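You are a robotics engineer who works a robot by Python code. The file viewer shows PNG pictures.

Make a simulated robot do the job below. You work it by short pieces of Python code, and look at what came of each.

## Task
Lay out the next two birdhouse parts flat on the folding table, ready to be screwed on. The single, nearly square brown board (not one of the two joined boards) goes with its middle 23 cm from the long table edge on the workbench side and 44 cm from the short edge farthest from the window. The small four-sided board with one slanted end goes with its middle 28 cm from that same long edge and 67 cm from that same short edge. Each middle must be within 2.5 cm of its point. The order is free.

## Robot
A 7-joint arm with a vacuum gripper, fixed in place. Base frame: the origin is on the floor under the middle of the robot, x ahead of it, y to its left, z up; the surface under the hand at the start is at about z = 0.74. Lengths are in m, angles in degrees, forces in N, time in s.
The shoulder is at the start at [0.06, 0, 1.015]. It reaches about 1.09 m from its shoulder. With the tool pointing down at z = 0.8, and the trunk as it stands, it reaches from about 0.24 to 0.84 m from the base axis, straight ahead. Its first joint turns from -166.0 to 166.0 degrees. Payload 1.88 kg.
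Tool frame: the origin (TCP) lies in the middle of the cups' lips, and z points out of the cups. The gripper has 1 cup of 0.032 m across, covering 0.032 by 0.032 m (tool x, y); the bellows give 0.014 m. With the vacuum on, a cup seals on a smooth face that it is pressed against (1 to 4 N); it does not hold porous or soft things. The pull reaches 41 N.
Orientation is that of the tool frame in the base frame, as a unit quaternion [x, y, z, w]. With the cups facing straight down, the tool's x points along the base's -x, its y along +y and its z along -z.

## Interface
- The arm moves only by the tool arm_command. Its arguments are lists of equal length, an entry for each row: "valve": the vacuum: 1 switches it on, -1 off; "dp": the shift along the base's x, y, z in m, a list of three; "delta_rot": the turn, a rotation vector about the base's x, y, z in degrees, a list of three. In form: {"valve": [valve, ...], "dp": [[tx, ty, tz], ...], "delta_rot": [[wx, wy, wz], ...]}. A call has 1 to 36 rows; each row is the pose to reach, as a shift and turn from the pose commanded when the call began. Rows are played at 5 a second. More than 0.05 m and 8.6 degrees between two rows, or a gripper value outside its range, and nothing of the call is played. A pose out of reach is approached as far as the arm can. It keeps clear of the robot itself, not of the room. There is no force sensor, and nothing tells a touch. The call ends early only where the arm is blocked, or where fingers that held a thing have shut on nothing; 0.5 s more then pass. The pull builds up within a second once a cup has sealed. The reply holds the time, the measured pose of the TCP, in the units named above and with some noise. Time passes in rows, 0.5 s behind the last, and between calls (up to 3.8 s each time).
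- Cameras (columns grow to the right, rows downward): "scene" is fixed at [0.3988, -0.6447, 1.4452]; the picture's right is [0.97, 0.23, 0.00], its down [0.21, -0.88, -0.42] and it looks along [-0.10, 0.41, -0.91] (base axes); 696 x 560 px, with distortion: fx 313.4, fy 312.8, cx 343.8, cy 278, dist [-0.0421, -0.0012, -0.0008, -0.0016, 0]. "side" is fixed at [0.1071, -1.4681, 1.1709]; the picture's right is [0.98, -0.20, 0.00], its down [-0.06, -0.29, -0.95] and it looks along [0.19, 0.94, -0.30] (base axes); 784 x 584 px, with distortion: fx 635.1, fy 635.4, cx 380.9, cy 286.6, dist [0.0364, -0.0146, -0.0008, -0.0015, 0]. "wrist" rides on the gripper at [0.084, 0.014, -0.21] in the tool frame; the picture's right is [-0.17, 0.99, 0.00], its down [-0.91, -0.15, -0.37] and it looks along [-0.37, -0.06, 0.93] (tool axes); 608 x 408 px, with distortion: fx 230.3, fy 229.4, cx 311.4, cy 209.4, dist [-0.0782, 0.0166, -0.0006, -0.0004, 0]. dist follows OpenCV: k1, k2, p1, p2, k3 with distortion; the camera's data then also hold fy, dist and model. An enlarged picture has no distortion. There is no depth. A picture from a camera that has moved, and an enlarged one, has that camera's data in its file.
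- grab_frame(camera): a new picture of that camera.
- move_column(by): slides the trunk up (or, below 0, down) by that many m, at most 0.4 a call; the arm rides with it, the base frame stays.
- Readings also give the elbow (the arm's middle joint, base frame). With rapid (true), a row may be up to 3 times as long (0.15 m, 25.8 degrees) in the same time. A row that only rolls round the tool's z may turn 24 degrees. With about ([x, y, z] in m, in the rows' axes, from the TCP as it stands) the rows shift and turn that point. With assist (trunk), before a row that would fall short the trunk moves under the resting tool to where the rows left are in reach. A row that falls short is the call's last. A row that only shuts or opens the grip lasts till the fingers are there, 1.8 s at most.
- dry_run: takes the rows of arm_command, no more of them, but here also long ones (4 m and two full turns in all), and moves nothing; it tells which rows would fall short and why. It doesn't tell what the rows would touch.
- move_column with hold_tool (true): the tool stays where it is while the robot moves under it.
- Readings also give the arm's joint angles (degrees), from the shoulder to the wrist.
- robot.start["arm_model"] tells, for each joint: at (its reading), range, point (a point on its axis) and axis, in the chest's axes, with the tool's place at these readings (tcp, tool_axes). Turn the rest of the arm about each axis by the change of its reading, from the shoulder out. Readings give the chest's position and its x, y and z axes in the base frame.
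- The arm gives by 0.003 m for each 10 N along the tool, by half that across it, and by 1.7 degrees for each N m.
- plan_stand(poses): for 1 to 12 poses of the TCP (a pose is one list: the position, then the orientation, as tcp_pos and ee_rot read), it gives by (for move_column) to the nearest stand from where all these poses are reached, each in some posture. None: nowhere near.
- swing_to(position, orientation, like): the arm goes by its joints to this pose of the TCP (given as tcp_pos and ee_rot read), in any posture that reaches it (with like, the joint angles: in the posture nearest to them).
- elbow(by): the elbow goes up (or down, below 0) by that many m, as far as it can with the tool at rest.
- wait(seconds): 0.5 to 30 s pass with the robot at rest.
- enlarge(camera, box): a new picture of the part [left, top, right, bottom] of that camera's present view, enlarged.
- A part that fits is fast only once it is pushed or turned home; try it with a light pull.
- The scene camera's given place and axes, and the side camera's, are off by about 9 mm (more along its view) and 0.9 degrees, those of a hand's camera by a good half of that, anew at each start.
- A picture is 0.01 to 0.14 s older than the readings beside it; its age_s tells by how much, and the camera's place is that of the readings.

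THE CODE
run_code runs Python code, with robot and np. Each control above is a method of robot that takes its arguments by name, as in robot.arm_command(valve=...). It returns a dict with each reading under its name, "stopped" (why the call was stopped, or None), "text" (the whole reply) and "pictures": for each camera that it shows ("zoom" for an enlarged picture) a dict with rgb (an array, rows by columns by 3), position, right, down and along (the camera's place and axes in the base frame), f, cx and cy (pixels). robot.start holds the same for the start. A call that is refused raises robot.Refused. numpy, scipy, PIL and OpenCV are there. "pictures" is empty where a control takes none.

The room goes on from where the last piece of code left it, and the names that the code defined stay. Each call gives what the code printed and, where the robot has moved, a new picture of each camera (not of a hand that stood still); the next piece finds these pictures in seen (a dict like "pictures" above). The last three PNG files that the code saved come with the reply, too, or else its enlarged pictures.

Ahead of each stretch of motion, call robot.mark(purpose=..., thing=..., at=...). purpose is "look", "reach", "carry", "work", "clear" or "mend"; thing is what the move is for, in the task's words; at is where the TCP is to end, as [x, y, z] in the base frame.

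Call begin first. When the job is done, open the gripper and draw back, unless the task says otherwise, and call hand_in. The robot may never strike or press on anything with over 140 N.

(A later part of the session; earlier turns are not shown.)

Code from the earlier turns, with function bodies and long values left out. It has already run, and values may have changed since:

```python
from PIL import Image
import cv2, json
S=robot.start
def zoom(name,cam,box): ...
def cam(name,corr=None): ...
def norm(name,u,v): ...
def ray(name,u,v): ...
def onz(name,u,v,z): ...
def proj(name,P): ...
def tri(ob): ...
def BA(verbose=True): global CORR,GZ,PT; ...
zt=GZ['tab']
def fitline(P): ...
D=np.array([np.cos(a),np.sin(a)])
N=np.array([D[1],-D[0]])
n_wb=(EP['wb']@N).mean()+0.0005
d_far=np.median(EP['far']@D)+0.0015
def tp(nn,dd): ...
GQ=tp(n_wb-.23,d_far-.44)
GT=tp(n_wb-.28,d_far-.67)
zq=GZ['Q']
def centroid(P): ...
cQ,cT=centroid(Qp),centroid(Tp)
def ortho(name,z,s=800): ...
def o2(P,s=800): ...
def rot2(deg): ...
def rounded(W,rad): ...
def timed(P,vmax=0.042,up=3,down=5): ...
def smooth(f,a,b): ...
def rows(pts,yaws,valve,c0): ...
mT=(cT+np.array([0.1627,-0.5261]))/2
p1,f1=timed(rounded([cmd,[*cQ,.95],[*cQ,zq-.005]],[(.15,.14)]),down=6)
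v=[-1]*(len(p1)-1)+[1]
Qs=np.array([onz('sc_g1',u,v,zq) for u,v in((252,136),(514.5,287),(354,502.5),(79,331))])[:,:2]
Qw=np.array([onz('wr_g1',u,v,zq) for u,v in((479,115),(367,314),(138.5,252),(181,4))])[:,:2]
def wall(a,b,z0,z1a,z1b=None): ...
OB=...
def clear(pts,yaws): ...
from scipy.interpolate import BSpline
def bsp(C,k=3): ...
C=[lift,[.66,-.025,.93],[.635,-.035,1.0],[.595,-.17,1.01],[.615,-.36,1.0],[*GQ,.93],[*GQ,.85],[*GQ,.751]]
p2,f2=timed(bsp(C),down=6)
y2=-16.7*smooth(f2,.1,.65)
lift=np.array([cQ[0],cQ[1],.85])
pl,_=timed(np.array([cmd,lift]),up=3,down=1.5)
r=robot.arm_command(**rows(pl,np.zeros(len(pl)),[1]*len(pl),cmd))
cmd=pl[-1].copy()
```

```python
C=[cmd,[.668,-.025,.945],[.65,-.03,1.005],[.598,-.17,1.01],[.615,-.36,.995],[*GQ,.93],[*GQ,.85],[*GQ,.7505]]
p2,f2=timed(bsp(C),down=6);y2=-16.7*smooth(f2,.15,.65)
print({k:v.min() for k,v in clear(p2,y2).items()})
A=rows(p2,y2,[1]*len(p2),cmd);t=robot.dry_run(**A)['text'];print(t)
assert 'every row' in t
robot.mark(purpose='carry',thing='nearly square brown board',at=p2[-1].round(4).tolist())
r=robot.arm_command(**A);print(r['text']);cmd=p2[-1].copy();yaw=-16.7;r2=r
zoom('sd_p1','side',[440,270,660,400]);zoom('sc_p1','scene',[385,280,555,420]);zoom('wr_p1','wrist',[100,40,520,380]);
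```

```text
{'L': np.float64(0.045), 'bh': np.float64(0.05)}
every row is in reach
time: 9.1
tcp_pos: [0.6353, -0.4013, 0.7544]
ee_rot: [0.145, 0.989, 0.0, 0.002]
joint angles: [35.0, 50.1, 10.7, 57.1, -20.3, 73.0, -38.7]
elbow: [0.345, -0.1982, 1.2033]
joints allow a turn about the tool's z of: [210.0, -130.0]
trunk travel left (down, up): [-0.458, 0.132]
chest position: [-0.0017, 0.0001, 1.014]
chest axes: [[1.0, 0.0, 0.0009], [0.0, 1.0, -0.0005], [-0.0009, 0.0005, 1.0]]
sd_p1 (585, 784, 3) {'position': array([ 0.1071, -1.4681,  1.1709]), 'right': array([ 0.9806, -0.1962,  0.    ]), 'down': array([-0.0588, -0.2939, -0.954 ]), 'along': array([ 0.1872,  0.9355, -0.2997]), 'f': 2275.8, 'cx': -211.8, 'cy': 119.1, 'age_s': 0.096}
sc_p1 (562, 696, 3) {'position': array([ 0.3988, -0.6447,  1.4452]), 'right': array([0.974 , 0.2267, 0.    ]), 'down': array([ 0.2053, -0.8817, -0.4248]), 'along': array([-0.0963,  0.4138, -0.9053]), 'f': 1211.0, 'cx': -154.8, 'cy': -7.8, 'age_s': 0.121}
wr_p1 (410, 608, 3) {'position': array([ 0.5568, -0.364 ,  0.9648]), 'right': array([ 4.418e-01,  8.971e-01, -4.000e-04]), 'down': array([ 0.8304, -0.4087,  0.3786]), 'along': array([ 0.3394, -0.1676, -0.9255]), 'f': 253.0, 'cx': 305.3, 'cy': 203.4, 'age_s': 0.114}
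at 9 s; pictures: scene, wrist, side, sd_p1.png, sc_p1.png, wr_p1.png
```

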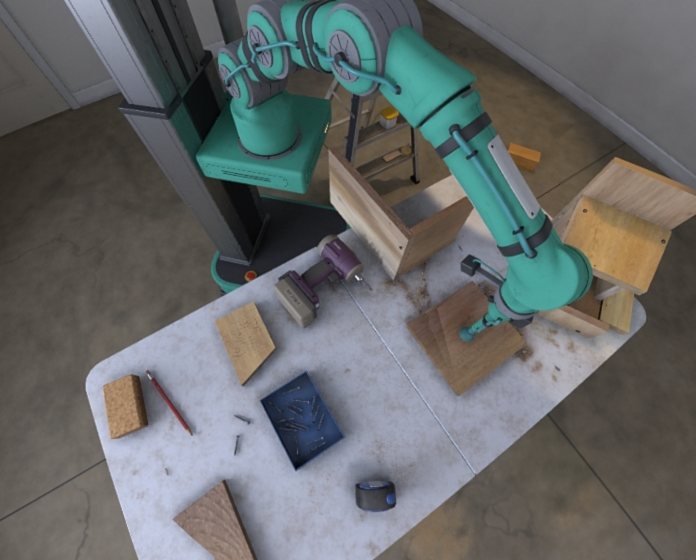

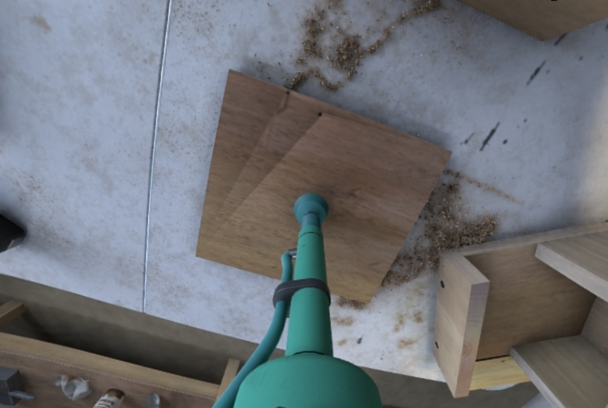

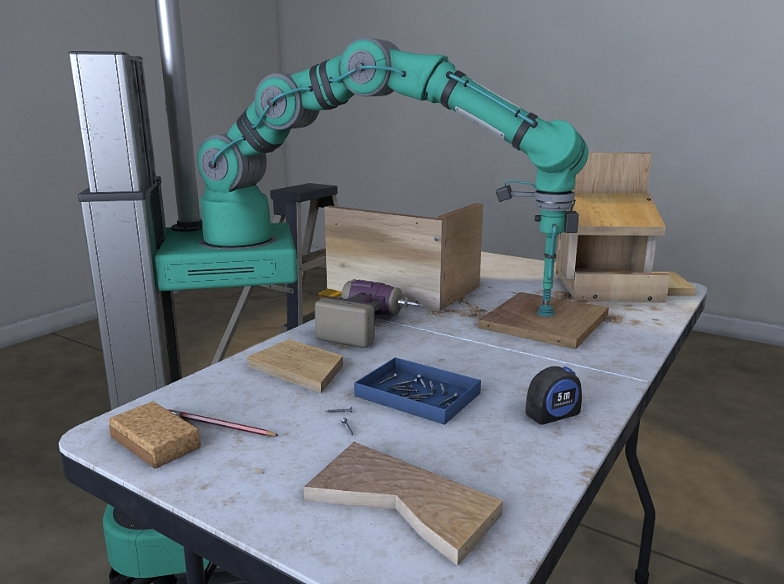

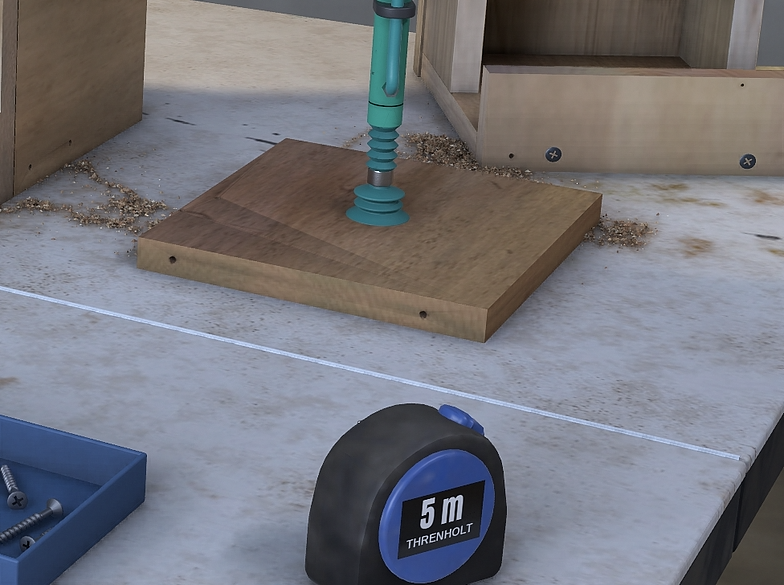

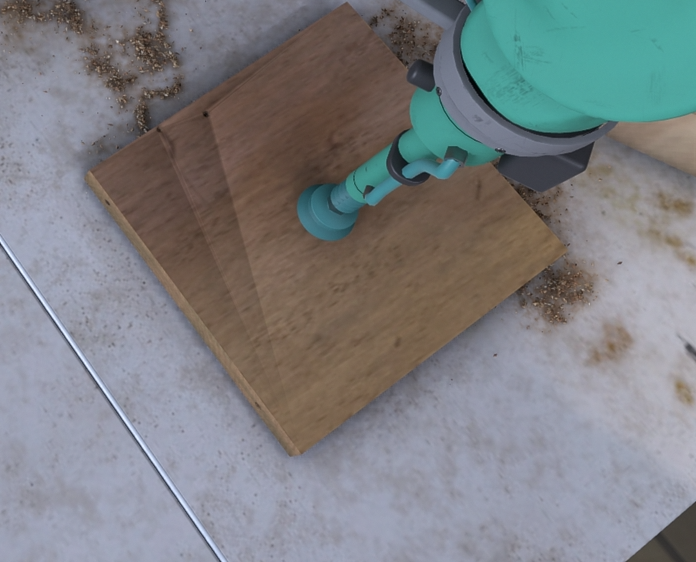

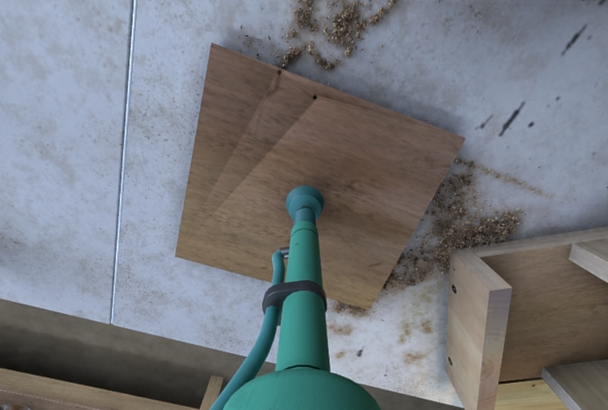

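```python
Qn=np.array([tri([('sc_p1',*a),('sd_p1',*b)]) for a,b in(((347,2),(286,138)),((568,250),(602.5,193.5)),((301,453),(487,309)),((90,171),(137,237)))])
print(Qn.round(4));c=centroid(Qn[:,:2]);print(c,'from long',n_wb-c@N,'from short',d_far-c@D)
print('drill top',tri([('sc_tr',668,140),('sd_0',366,307)]),'tape',tri([('sc_0',390.5,498),('sd_p1',461,415)]))
C=[cmd,[*GQ,.81],[.60,-.41,.87],[.4,-.47,.885],[cT[0]+.03,cT[1],.88],[*cT,.82],[*cT,.7495]]
p3,f3=timed(bsp(C),down=6);y3=-33*smooth(f3,.1,.85)
print(np.c_[p3,y3].round(3))
print(robot.dry_run(**rows(p3,y3,[-1]*len(p3),cmd))['text'])
```

```text
[[ 0.6404 -0.2671  0.756 ]
 [ 0.7707 -0.3963  0.756 ]
 [ 0.6287 -0.5386  0.7559]
 [ 0.4983 -0.4098  0.7558]]
[ 0.63451244 -0.40290837] from long 0.22765796200767774 from short 0.44209625286381804
drill top [ 0.28621679 -0.44389972  0.80549431] tape [ 0.5087571  -0.74083907  0.80263682]
[[  0.634  -0.4     0.761  -0.   ]
 [  0.631  -0.401   0.789  -0.   ]
 [  0.618  -0.405   0.824  -0.053]
 [  0.59   -0.413   0.85   -1.003]
 [  0.554  -0.424   0.865  -2.984]
 [  0.517  -0.435   0.873  -5.783]
 [  0.479  -0.446   0.877  -9.19 ]
 [  0.441  -0.457   0.88  -12.994]
 [  0.403  -0.467   0.882 -16.983]
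 [  0.365  -0.477   0.882 -20.947]
 [  0.326  -0.487   0.882 -24.674]
 [  0.288  -0.496   0.88  -27.954]
 [  0.249  -0.505   0.875 -30.576]
 [  0.212  -0.513   0.865 -32.327]
 [  0.179  -0.518   0.844 -32.998]
 [  0.162  -0.52    0.813 -33.   ]
 [  0.157  -0.521   0.784 -33.   ]
 [  0.155  -0.521   0.764 -33.   ]
 [  0.155  -0.521   0.752 -33.   ]
 [  0.155  -0.521   0.75  -33.   ]]
every row is in reach
at 9 s; pictures: scene, wrist, side
```

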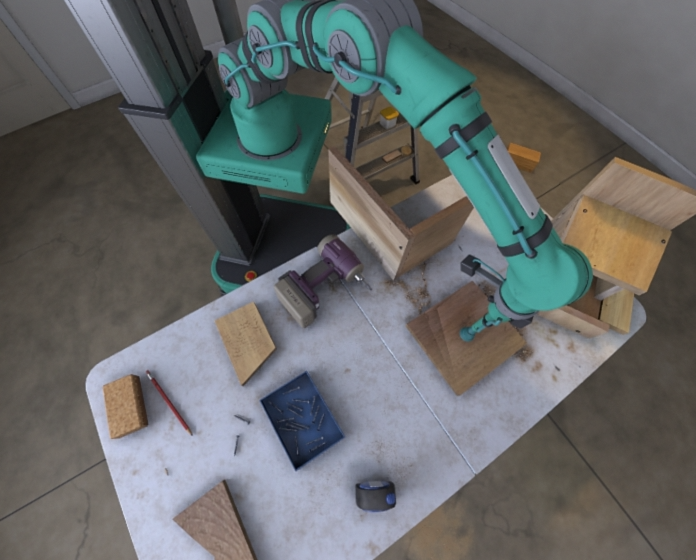

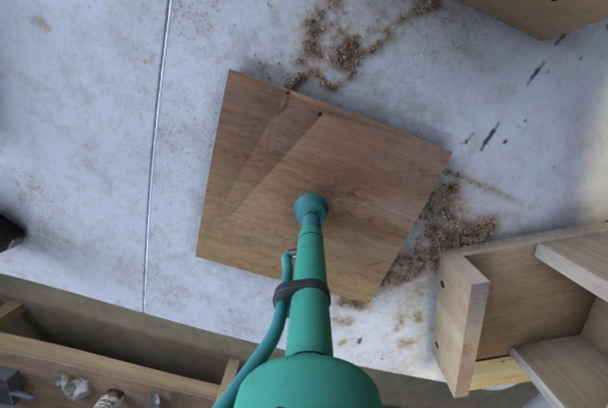

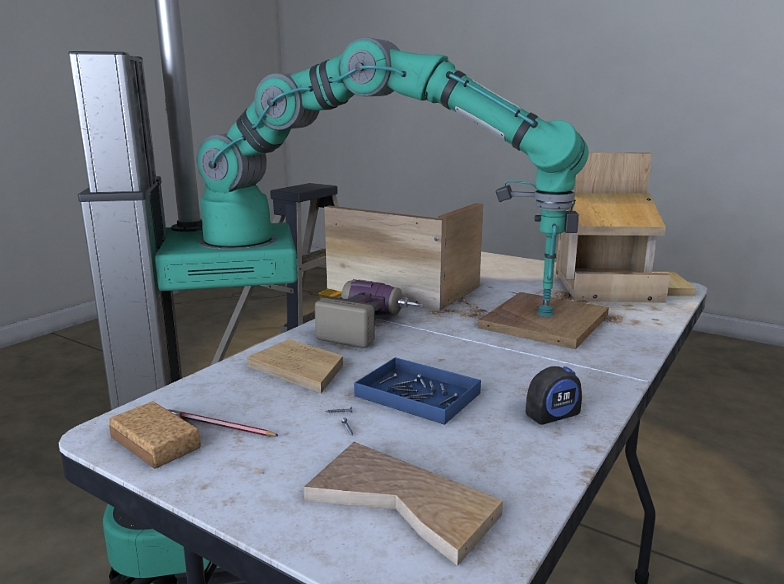

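```python
robot.mark(purpose='clear',thing='nearly square brown board',at=cmd.round(4).tolist())
r=robot.arm_command(valve=[-1],dp=[[0,0,0]],delta_rot=[[0,0,0]]);print(r['text'])
gT=cT+[0,.0015]
C=[cmd,[*GQ,.81],[.60,-.415,.86],[.4,-.475,.87],[gT[0]+.03,gT[1],.865],[*gT,.815],[*gT,.7495]]
p3,f3=timed(bsp(C),down=6)
robot.mark(purpose='reach',thing='small four-sided board with one slanted end',at=p3[-1].round(4).tolist())
r=robot.arm_command(**rows(p3,np.zeros(len(p3)),[-1]*(len(p3)-1)+[1],cmd));print(r['text']);cmd=p3[-1].copy()
zoom('sd_g2','side',[230,300,370,405]);zoom('sc_g2','scene',[190,285,310,395]);zoom('wr_g2','wrist',[200,110,420,310]);
```

```text
time: 9.9
tcp_pos: [0.6349, -0.4028, 0.7523]
ee_rot: [0.145, 0.989, 0.0, 0.001]
joint angles: [35.1, 49.9, 10.9, 57.4, -20.1, 72.4, -38.5]
elbow: [0.345, -0.1982, 1.2033]
joints allow a turn about the tool's z of: [210.0, -130.0]
trunk travel left (down, up): [-0.458, 0.132]
chest position: [0.0004, 0.0005, 1.014]
chest axes: [[1.0, 0.0, -0.0006], [0.0, 1.0, 0.0004], [0.0006, -0.0004, 1.0]]
time: 14.4
tcp_pos: [0.1564, -0.5211, 0.75]
ee_rot: [0.145, 0.989, 0.0, 0.0]
joint angles: [79.5, 22.6, 21.7, 93.3, -13.0, 49.4, -75.6]
elbow: [0.1028, -0.2388, 1.3132]
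joints allow a turn about the tool's z of: [250.0, -90.0]
trunk travel left (down, up): [-0.458, 0.132]
chest position: [-0.0005, 0.0007, 1.0148]
chest axes: [[1.0, 0.0, 0.0005], [0.0, 1.0, -0.0002], [-0.0005, 0.0002, 1.0]]
sd_g2 (585, 784, 3) {'position': array([ 0.1071, -1.4681,  1.1709]), 'right': array([ 0.9806, -0.1962,  0.    ]), 'down': array([-0.0588, -0.2939, -0.954 ]), 'along': array([ 0.1872,  0.9355, -0.2997]), 'f': 3541.2, 'cx': 841.5, 'cy': -74.7, 'age_s': 0.123}
sc_g2 (562, 696, 3) {'position': array([ 0.3988, -0.6447,  1.4452]), 'right': array([0.974 , 0.2267, 0.    ]), 'down': array([ 0.2053, -0.8817, -0.4248]), 'along': array([-0.0963,  0.4138, -0.9053]), 'f': 1569.6, 'cx': 823.3, 'cy': -35.2, 'age_s': 0.114}
wr_g2 (410, 608, 3) {'position': array([ 0.0782, -0.4834,  0.9621]), 'right': array([ 4.422e-01,  8.969e-01, -5.000e-04]), 'down': array([ 0.8318, -0.4099,  0.3741]), 'along': array([ 0.3353, -0.1658, -0.9274]), 'f': 454.9, 'cx': 306.7, 'cy': 203.2, 'age_s': 0.108}
at 14 s; pictures: scene, wrist, side, sd_g2.png, sc_g2.png, wr_g2.png
```

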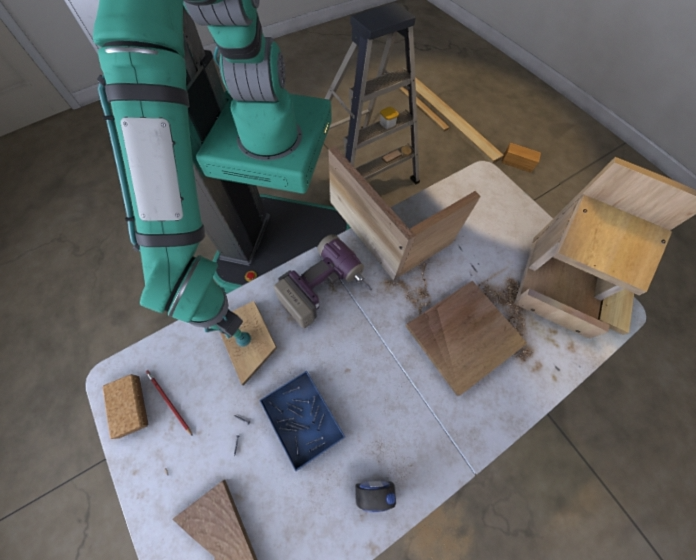

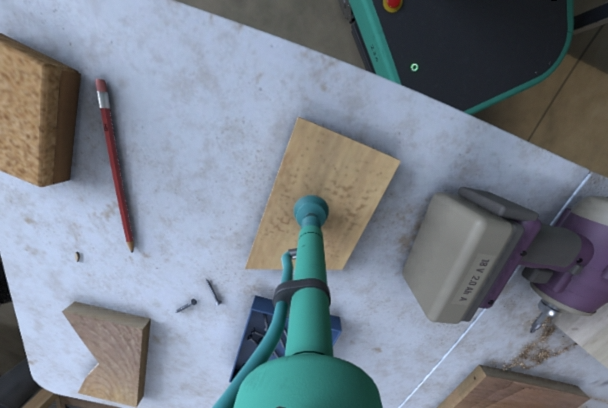

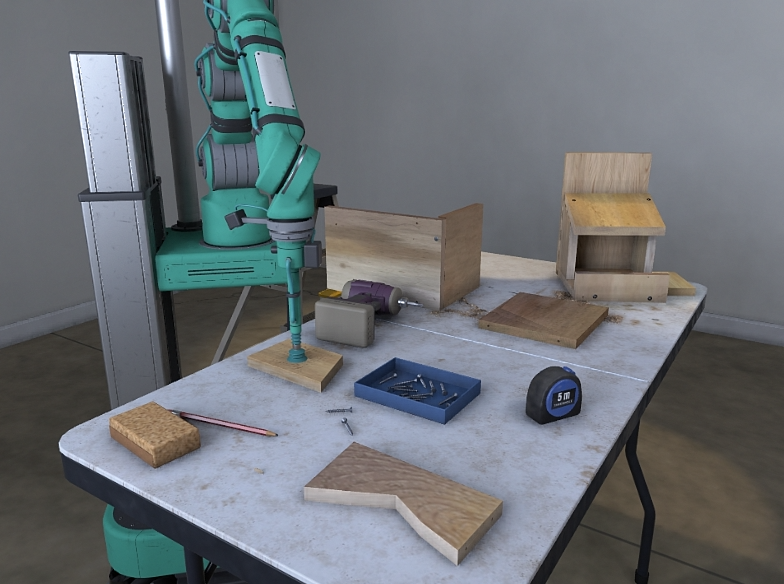

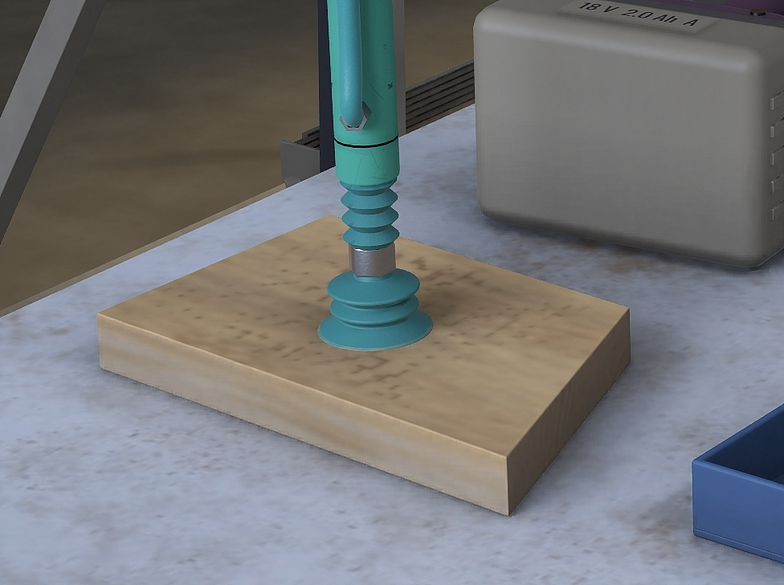

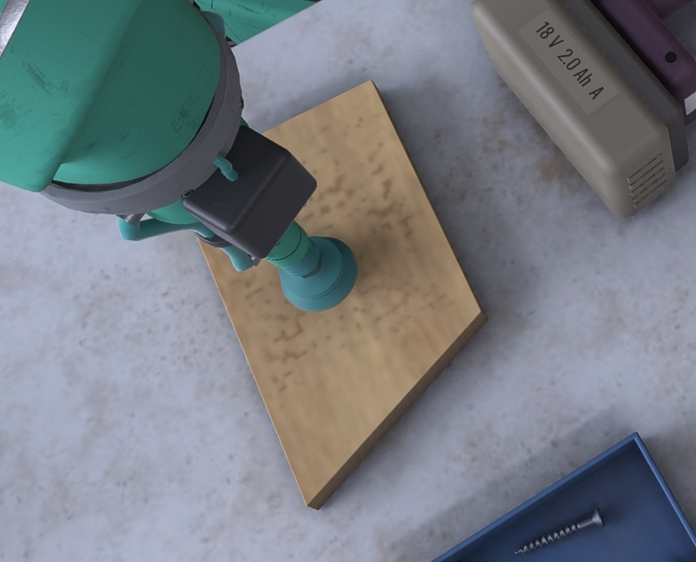

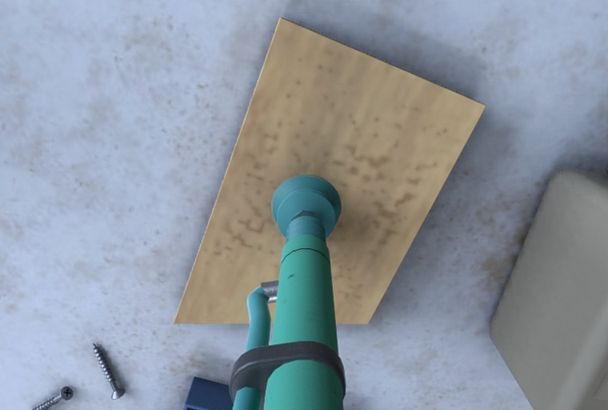

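```python
g=GT-rot2(3.1)@(mT-cT)+[0,.0015]
C=[cmd,[*gT,.825],[gT[0]+.015,gT[1],.872],[.3,-.525,.875],[g[0]-.012,g[1],.868],[*g,.815],[*g,.7495]]
p4,f4=timed(bsp(C),down=6);y4=3.1*smooth(f4,.2,.75)
print(np.c_[p4,y4].round(3))
A=rows(p4,y4,[1]*len(p4),cmd);t=robot.dry_run(**A)['text'];print(t)
assert 'every row' in t
robot.mark(purpose='carry',thing='small four-sided board with one slanted end',at=p4[-1].round(4).tolist())
r=robot.arm_command(**A);print(r['text']);cmd=p4[-1].copy()
zoom('sd_p2','side',[400,310,570,420]);zoom('sc_p2','scene',[310,315,450,435]);zoom('wr_p2','wrist',[200,110,420,310]);
```

```text
[[ 0.155 -0.519  0.76   0.   ]
 [ 0.156 -0.519  0.788  0.   ]
 [ 0.161 -0.519  0.826  0.   ]
 [ 0.183 -0.52   0.858  0.09 ]
 [ 0.221 -0.522  0.87   0.523]
 [ 0.261 -0.523  0.873  1.18 ]
 [ 0.301 -0.524  0.873  1.913]
 [ 0.341 -0.524  0.872  2.571]
 [ 0.38  -0.524  0.865  3.007]
 [ 0.414 -0.524  0.847  3.1  ]
 [ 0.428 -0.524  0.814  3.1  ]
 [ 0.432 -0.523  0.785  3.1  ]
 [ 0.432 -0.523  0.764  3.1  ]
 [ 0.433 -0.523  0.752  3.1  ]
 [ 0.433 -0.523  0.75   3.1  ]]
every row is in reach
time: 17.8
tcp_pos: [0.4325, -0.5251, 0.7512]
ee_rot: [0.119, 0.993, 0.0, -0.002]
joint angles: [54.5, 39.4, 15.6, 70.7, -17.4, 63.6, -57.9]
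elbow: [0.2409, -0.2525, 1.2478]
joints allow a turn about the tool's z of: [230.0, -110.0]
trunk travel left (down, up): [-0.458, 0.132]
chest position: [-0.0005, 0.0008, 1.0149]
chest axes: [[1.0, 0.0, 0.0006], [0.0, 1.0, -0.0004], [-0.0006, 0.0004, 1.0]]
sd_p2 (585, 784, 3) {'position': array([ 0.1071, -1.4681,  1.1709]), 'right': array([ 0.9806, -0.1962,  0.    ]), 'down': array([-0.0588, -0.2939, -0.954 ]), 'along': array([ 0.1872,  0.9355, -0.2997]), 'f': 2935.3, 'cx': -88.5, 'cy': -69.6, 'age_s': 0.119}
sc_p2 (562, 696, 3) {'position': array([ 0.3988, -0.6447,  1.4452]), 'right': array([0.974 , 0.2267, 0.    ]), 'down': array([ 0.2053, -0.8817, -0.4248]), 'along': array([-0.0963,  0.4138, -0.9053]), 'f': 1429.7, 'cx': 178.6, 'cy': -169.4, 'age_s': 0.11}
wr_p2 (410, 608, 3) {'position': array([ 0.356 , -0.4903,  0.9624]), 'right': array([ 0.3949,  0.9187, -0.0019]), 'down': array([ 0.8528, -0.3658,  0.3727]), 'along': array([ 0.3416, -0.1489, -0.928 ]), 'f': 454.9, 'cx': 306.7, 'cy': 203.2, 'age_s': 0.104}
at 18 s; pictures: scene, wrist, side, sd_p2.png, sc_p2.png, wr_p2.png
```

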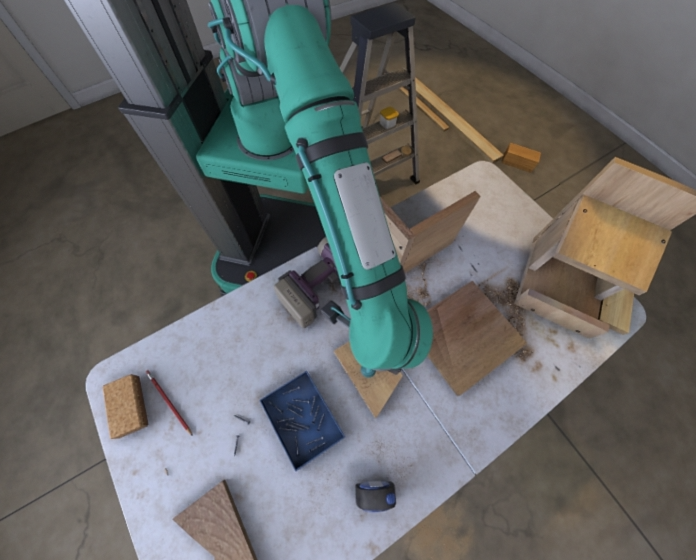

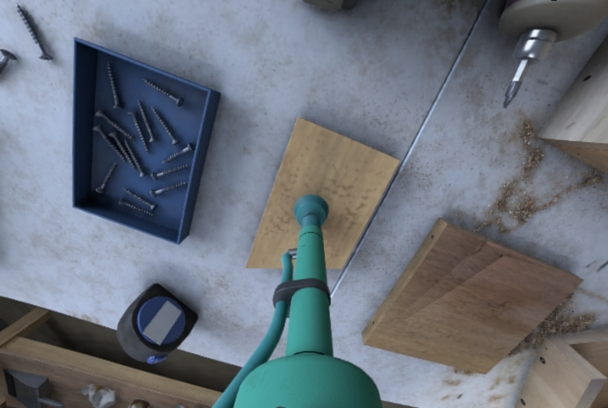

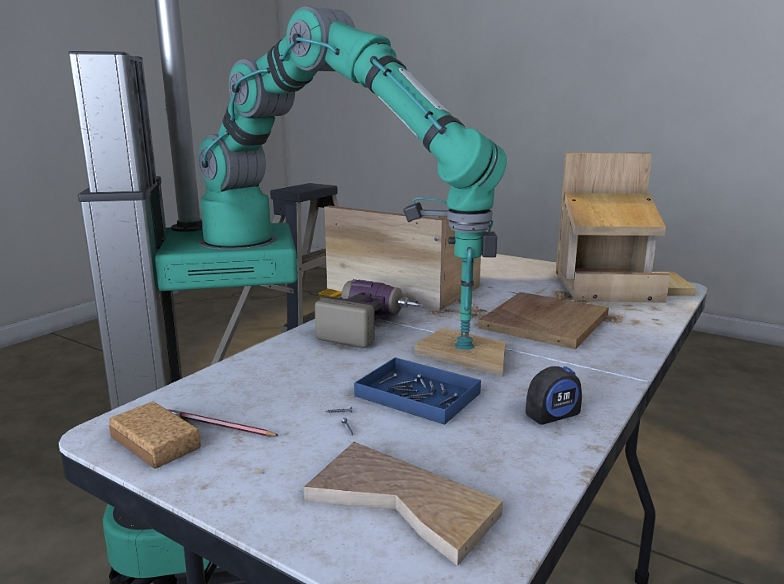

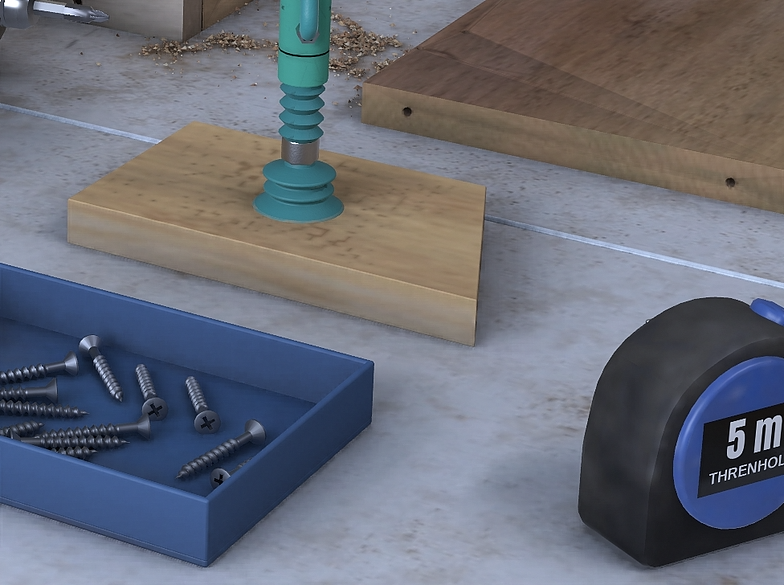

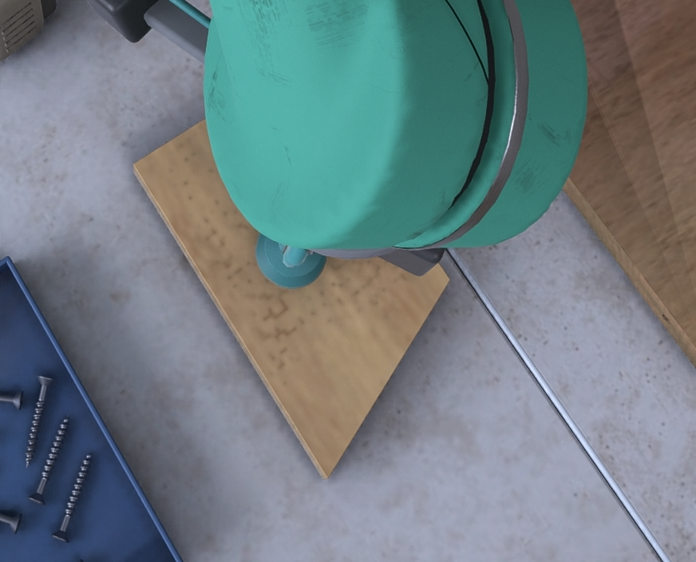

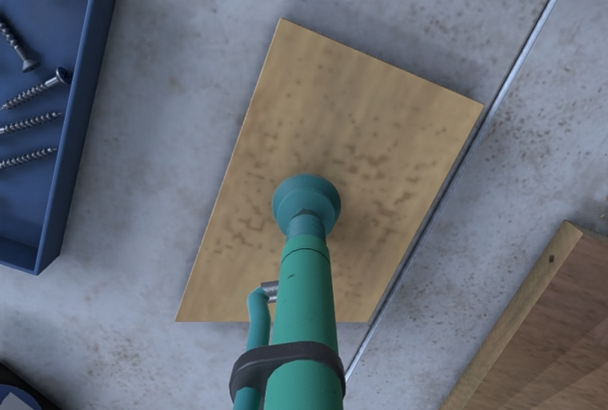

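```python
Tn=np.array([tri([('sc_p2',134,164),('sd_p2',68,199)]),tri([('wr_p2',483,106),('sd_p2',194,121)]),tri([('sc_p2',449,279),('sd_p2',486,186)]),tri([('sc_p2',327,479),('sd_p2',477,299)])])
print(Tn.round(4))
for c in(centroid(Tn[:,:2]),np.array(cv2.minAreaRect((Tn[:,:2]*1000).astype('f4'))[0])/1000):
    print(c,'from long',n_wb-c@N,'from short',d_far-c@D); assert np.linalg.norm(c-GT)<.012
assert abs(Tn[:,2].mean()-GZ['T'])<.002
robot.mark(purpose='clear',thing='small four-sided board with one slanted end',at=(cmd+[0,0,.19]).round(4).tolist())
robot.arm_command(valve=[-1],dp=[[0,0,0]],delta_rot=[[0,0,0]])
p5,_=timed(np.array([cmd,cmd+[0,0,.19]]),up=3,down=3)
r=robot.arm_command(**rows(p5,np.zeros(len(p5)),[-1]*len(p5),cmd));print(r['text']);cmd=p5[-1].copy()
zoom('sd_e','side',[390,270,640,420]);
```

```text
[[ 0.3521 -0.5042  0.7555]
 [ 0.4214 -0.4335  0.7542]
 [ 0.5057 -0.5239  0.7559]
 [ 0.4653 -0.6185  0.7563]]
[ 0.43451791 -0.52150553] from long 0.28560769389475293 from short 0.6672737979998891
[ 0.44332025 -0.5260094 ] from long 0.2761934894553085 from short 0.6642507467854076
time: 21.2
tcp_pos: [0.4301, -0.5254, 0.9402]
ee_rot: [0.119, 0.993, 0.0, -0.002]
joint angles: [54.7, 32.7, 6.2, 66.5, -26.2, 88.8, -67.0]
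elbow: [0.2114, -0.2138, 1.3097]
joints allow a turn about the tool's z of: [240.0, -100.0]
trunk travel left (down, up): [-0.458, 0.132]
chest position: [-0.0003, -0.0014, 1.014]
chest axes: [[1.0, 0.0, -0.0003], [0.0, 1.0, 0.0006], [0.0003, -0.0006, 1.0]]
sd_e (585, 784, 3) {'position': array([ 0.1071, -1.4681,  1.1709]), 'right': array([ 0.9806, -0.1962,  0.    ]), 'down': array([-0.0588, -0.2939, -0.954 ]), 'along': array([ 0.1872,  0.9355, -0.2997]), 'f': 1999.8, 'cx': -28.8, 'cy': 108.7, 'age_s': 0.115}
at 21 s; pictures: scene, wrist, side, sd_e.png
```

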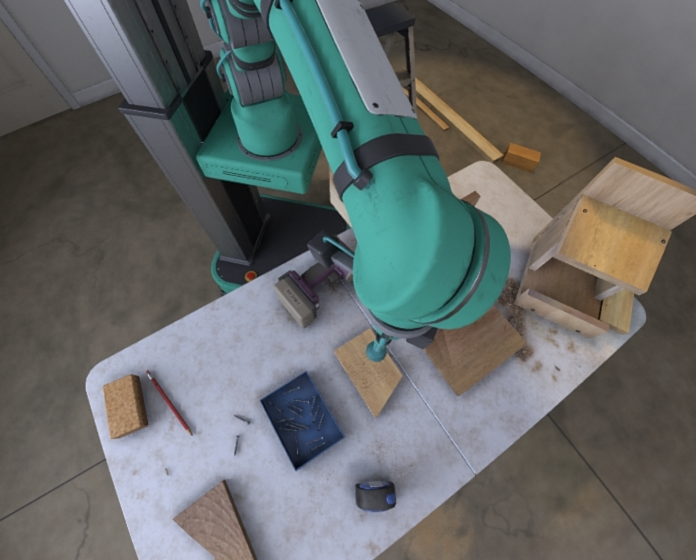

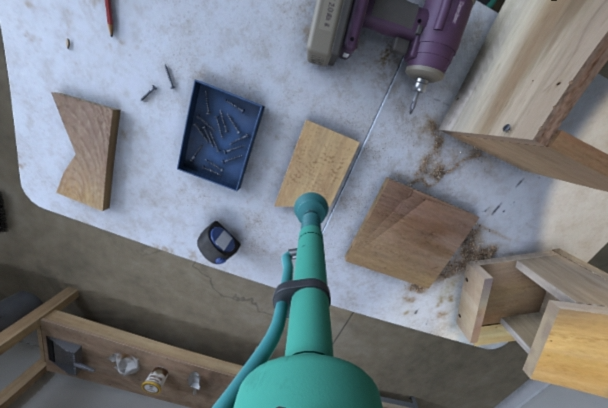

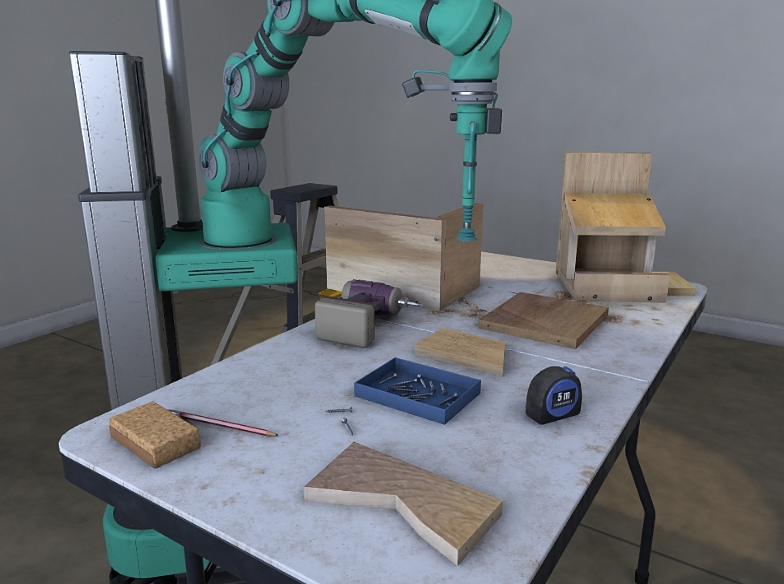

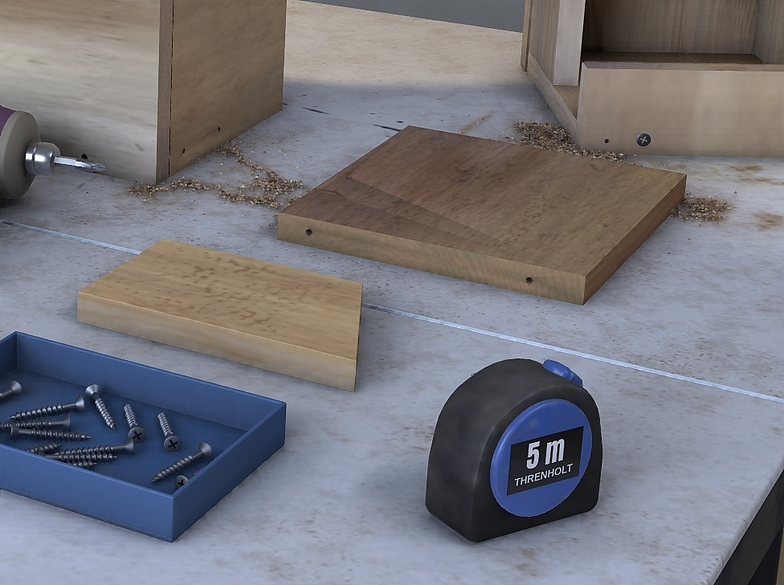

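```python
for nm,uv,z in(('square',((407,125),(686.5,174),(585.5,275),(277,212)),zq),('small',((77,291),(162,238),(363,282),(356,359)),GZ['T'])):
    c=centroid(np.array([onz('sd_e',u,v,z) for u,v in uv])[:,:2]);print(nm,c,n_wb-c@N,d_far-c@D)
a=S['pictures']['side']['rgb'].astype(float);b=seen['side']['rgb'].astype(float)
Image.fromarray(np.clip(np.abs(a-b)*4,0,255).astype('u1')).save('diff.png')
```

```text
square [ 0.63424975 -0.40220824] 0.22833823562314948 0.44178575292468936
small [ 0.43474413 -0.52130281] 0.2855905426388614 0.6669705220417436
at 21 s; pictures: diff.png
```

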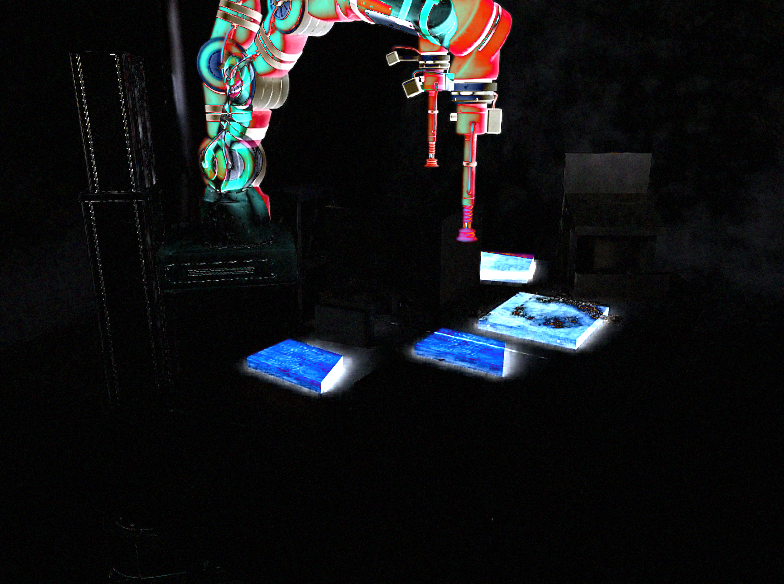

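Request:
hand_in()

```text
Handed in.
```

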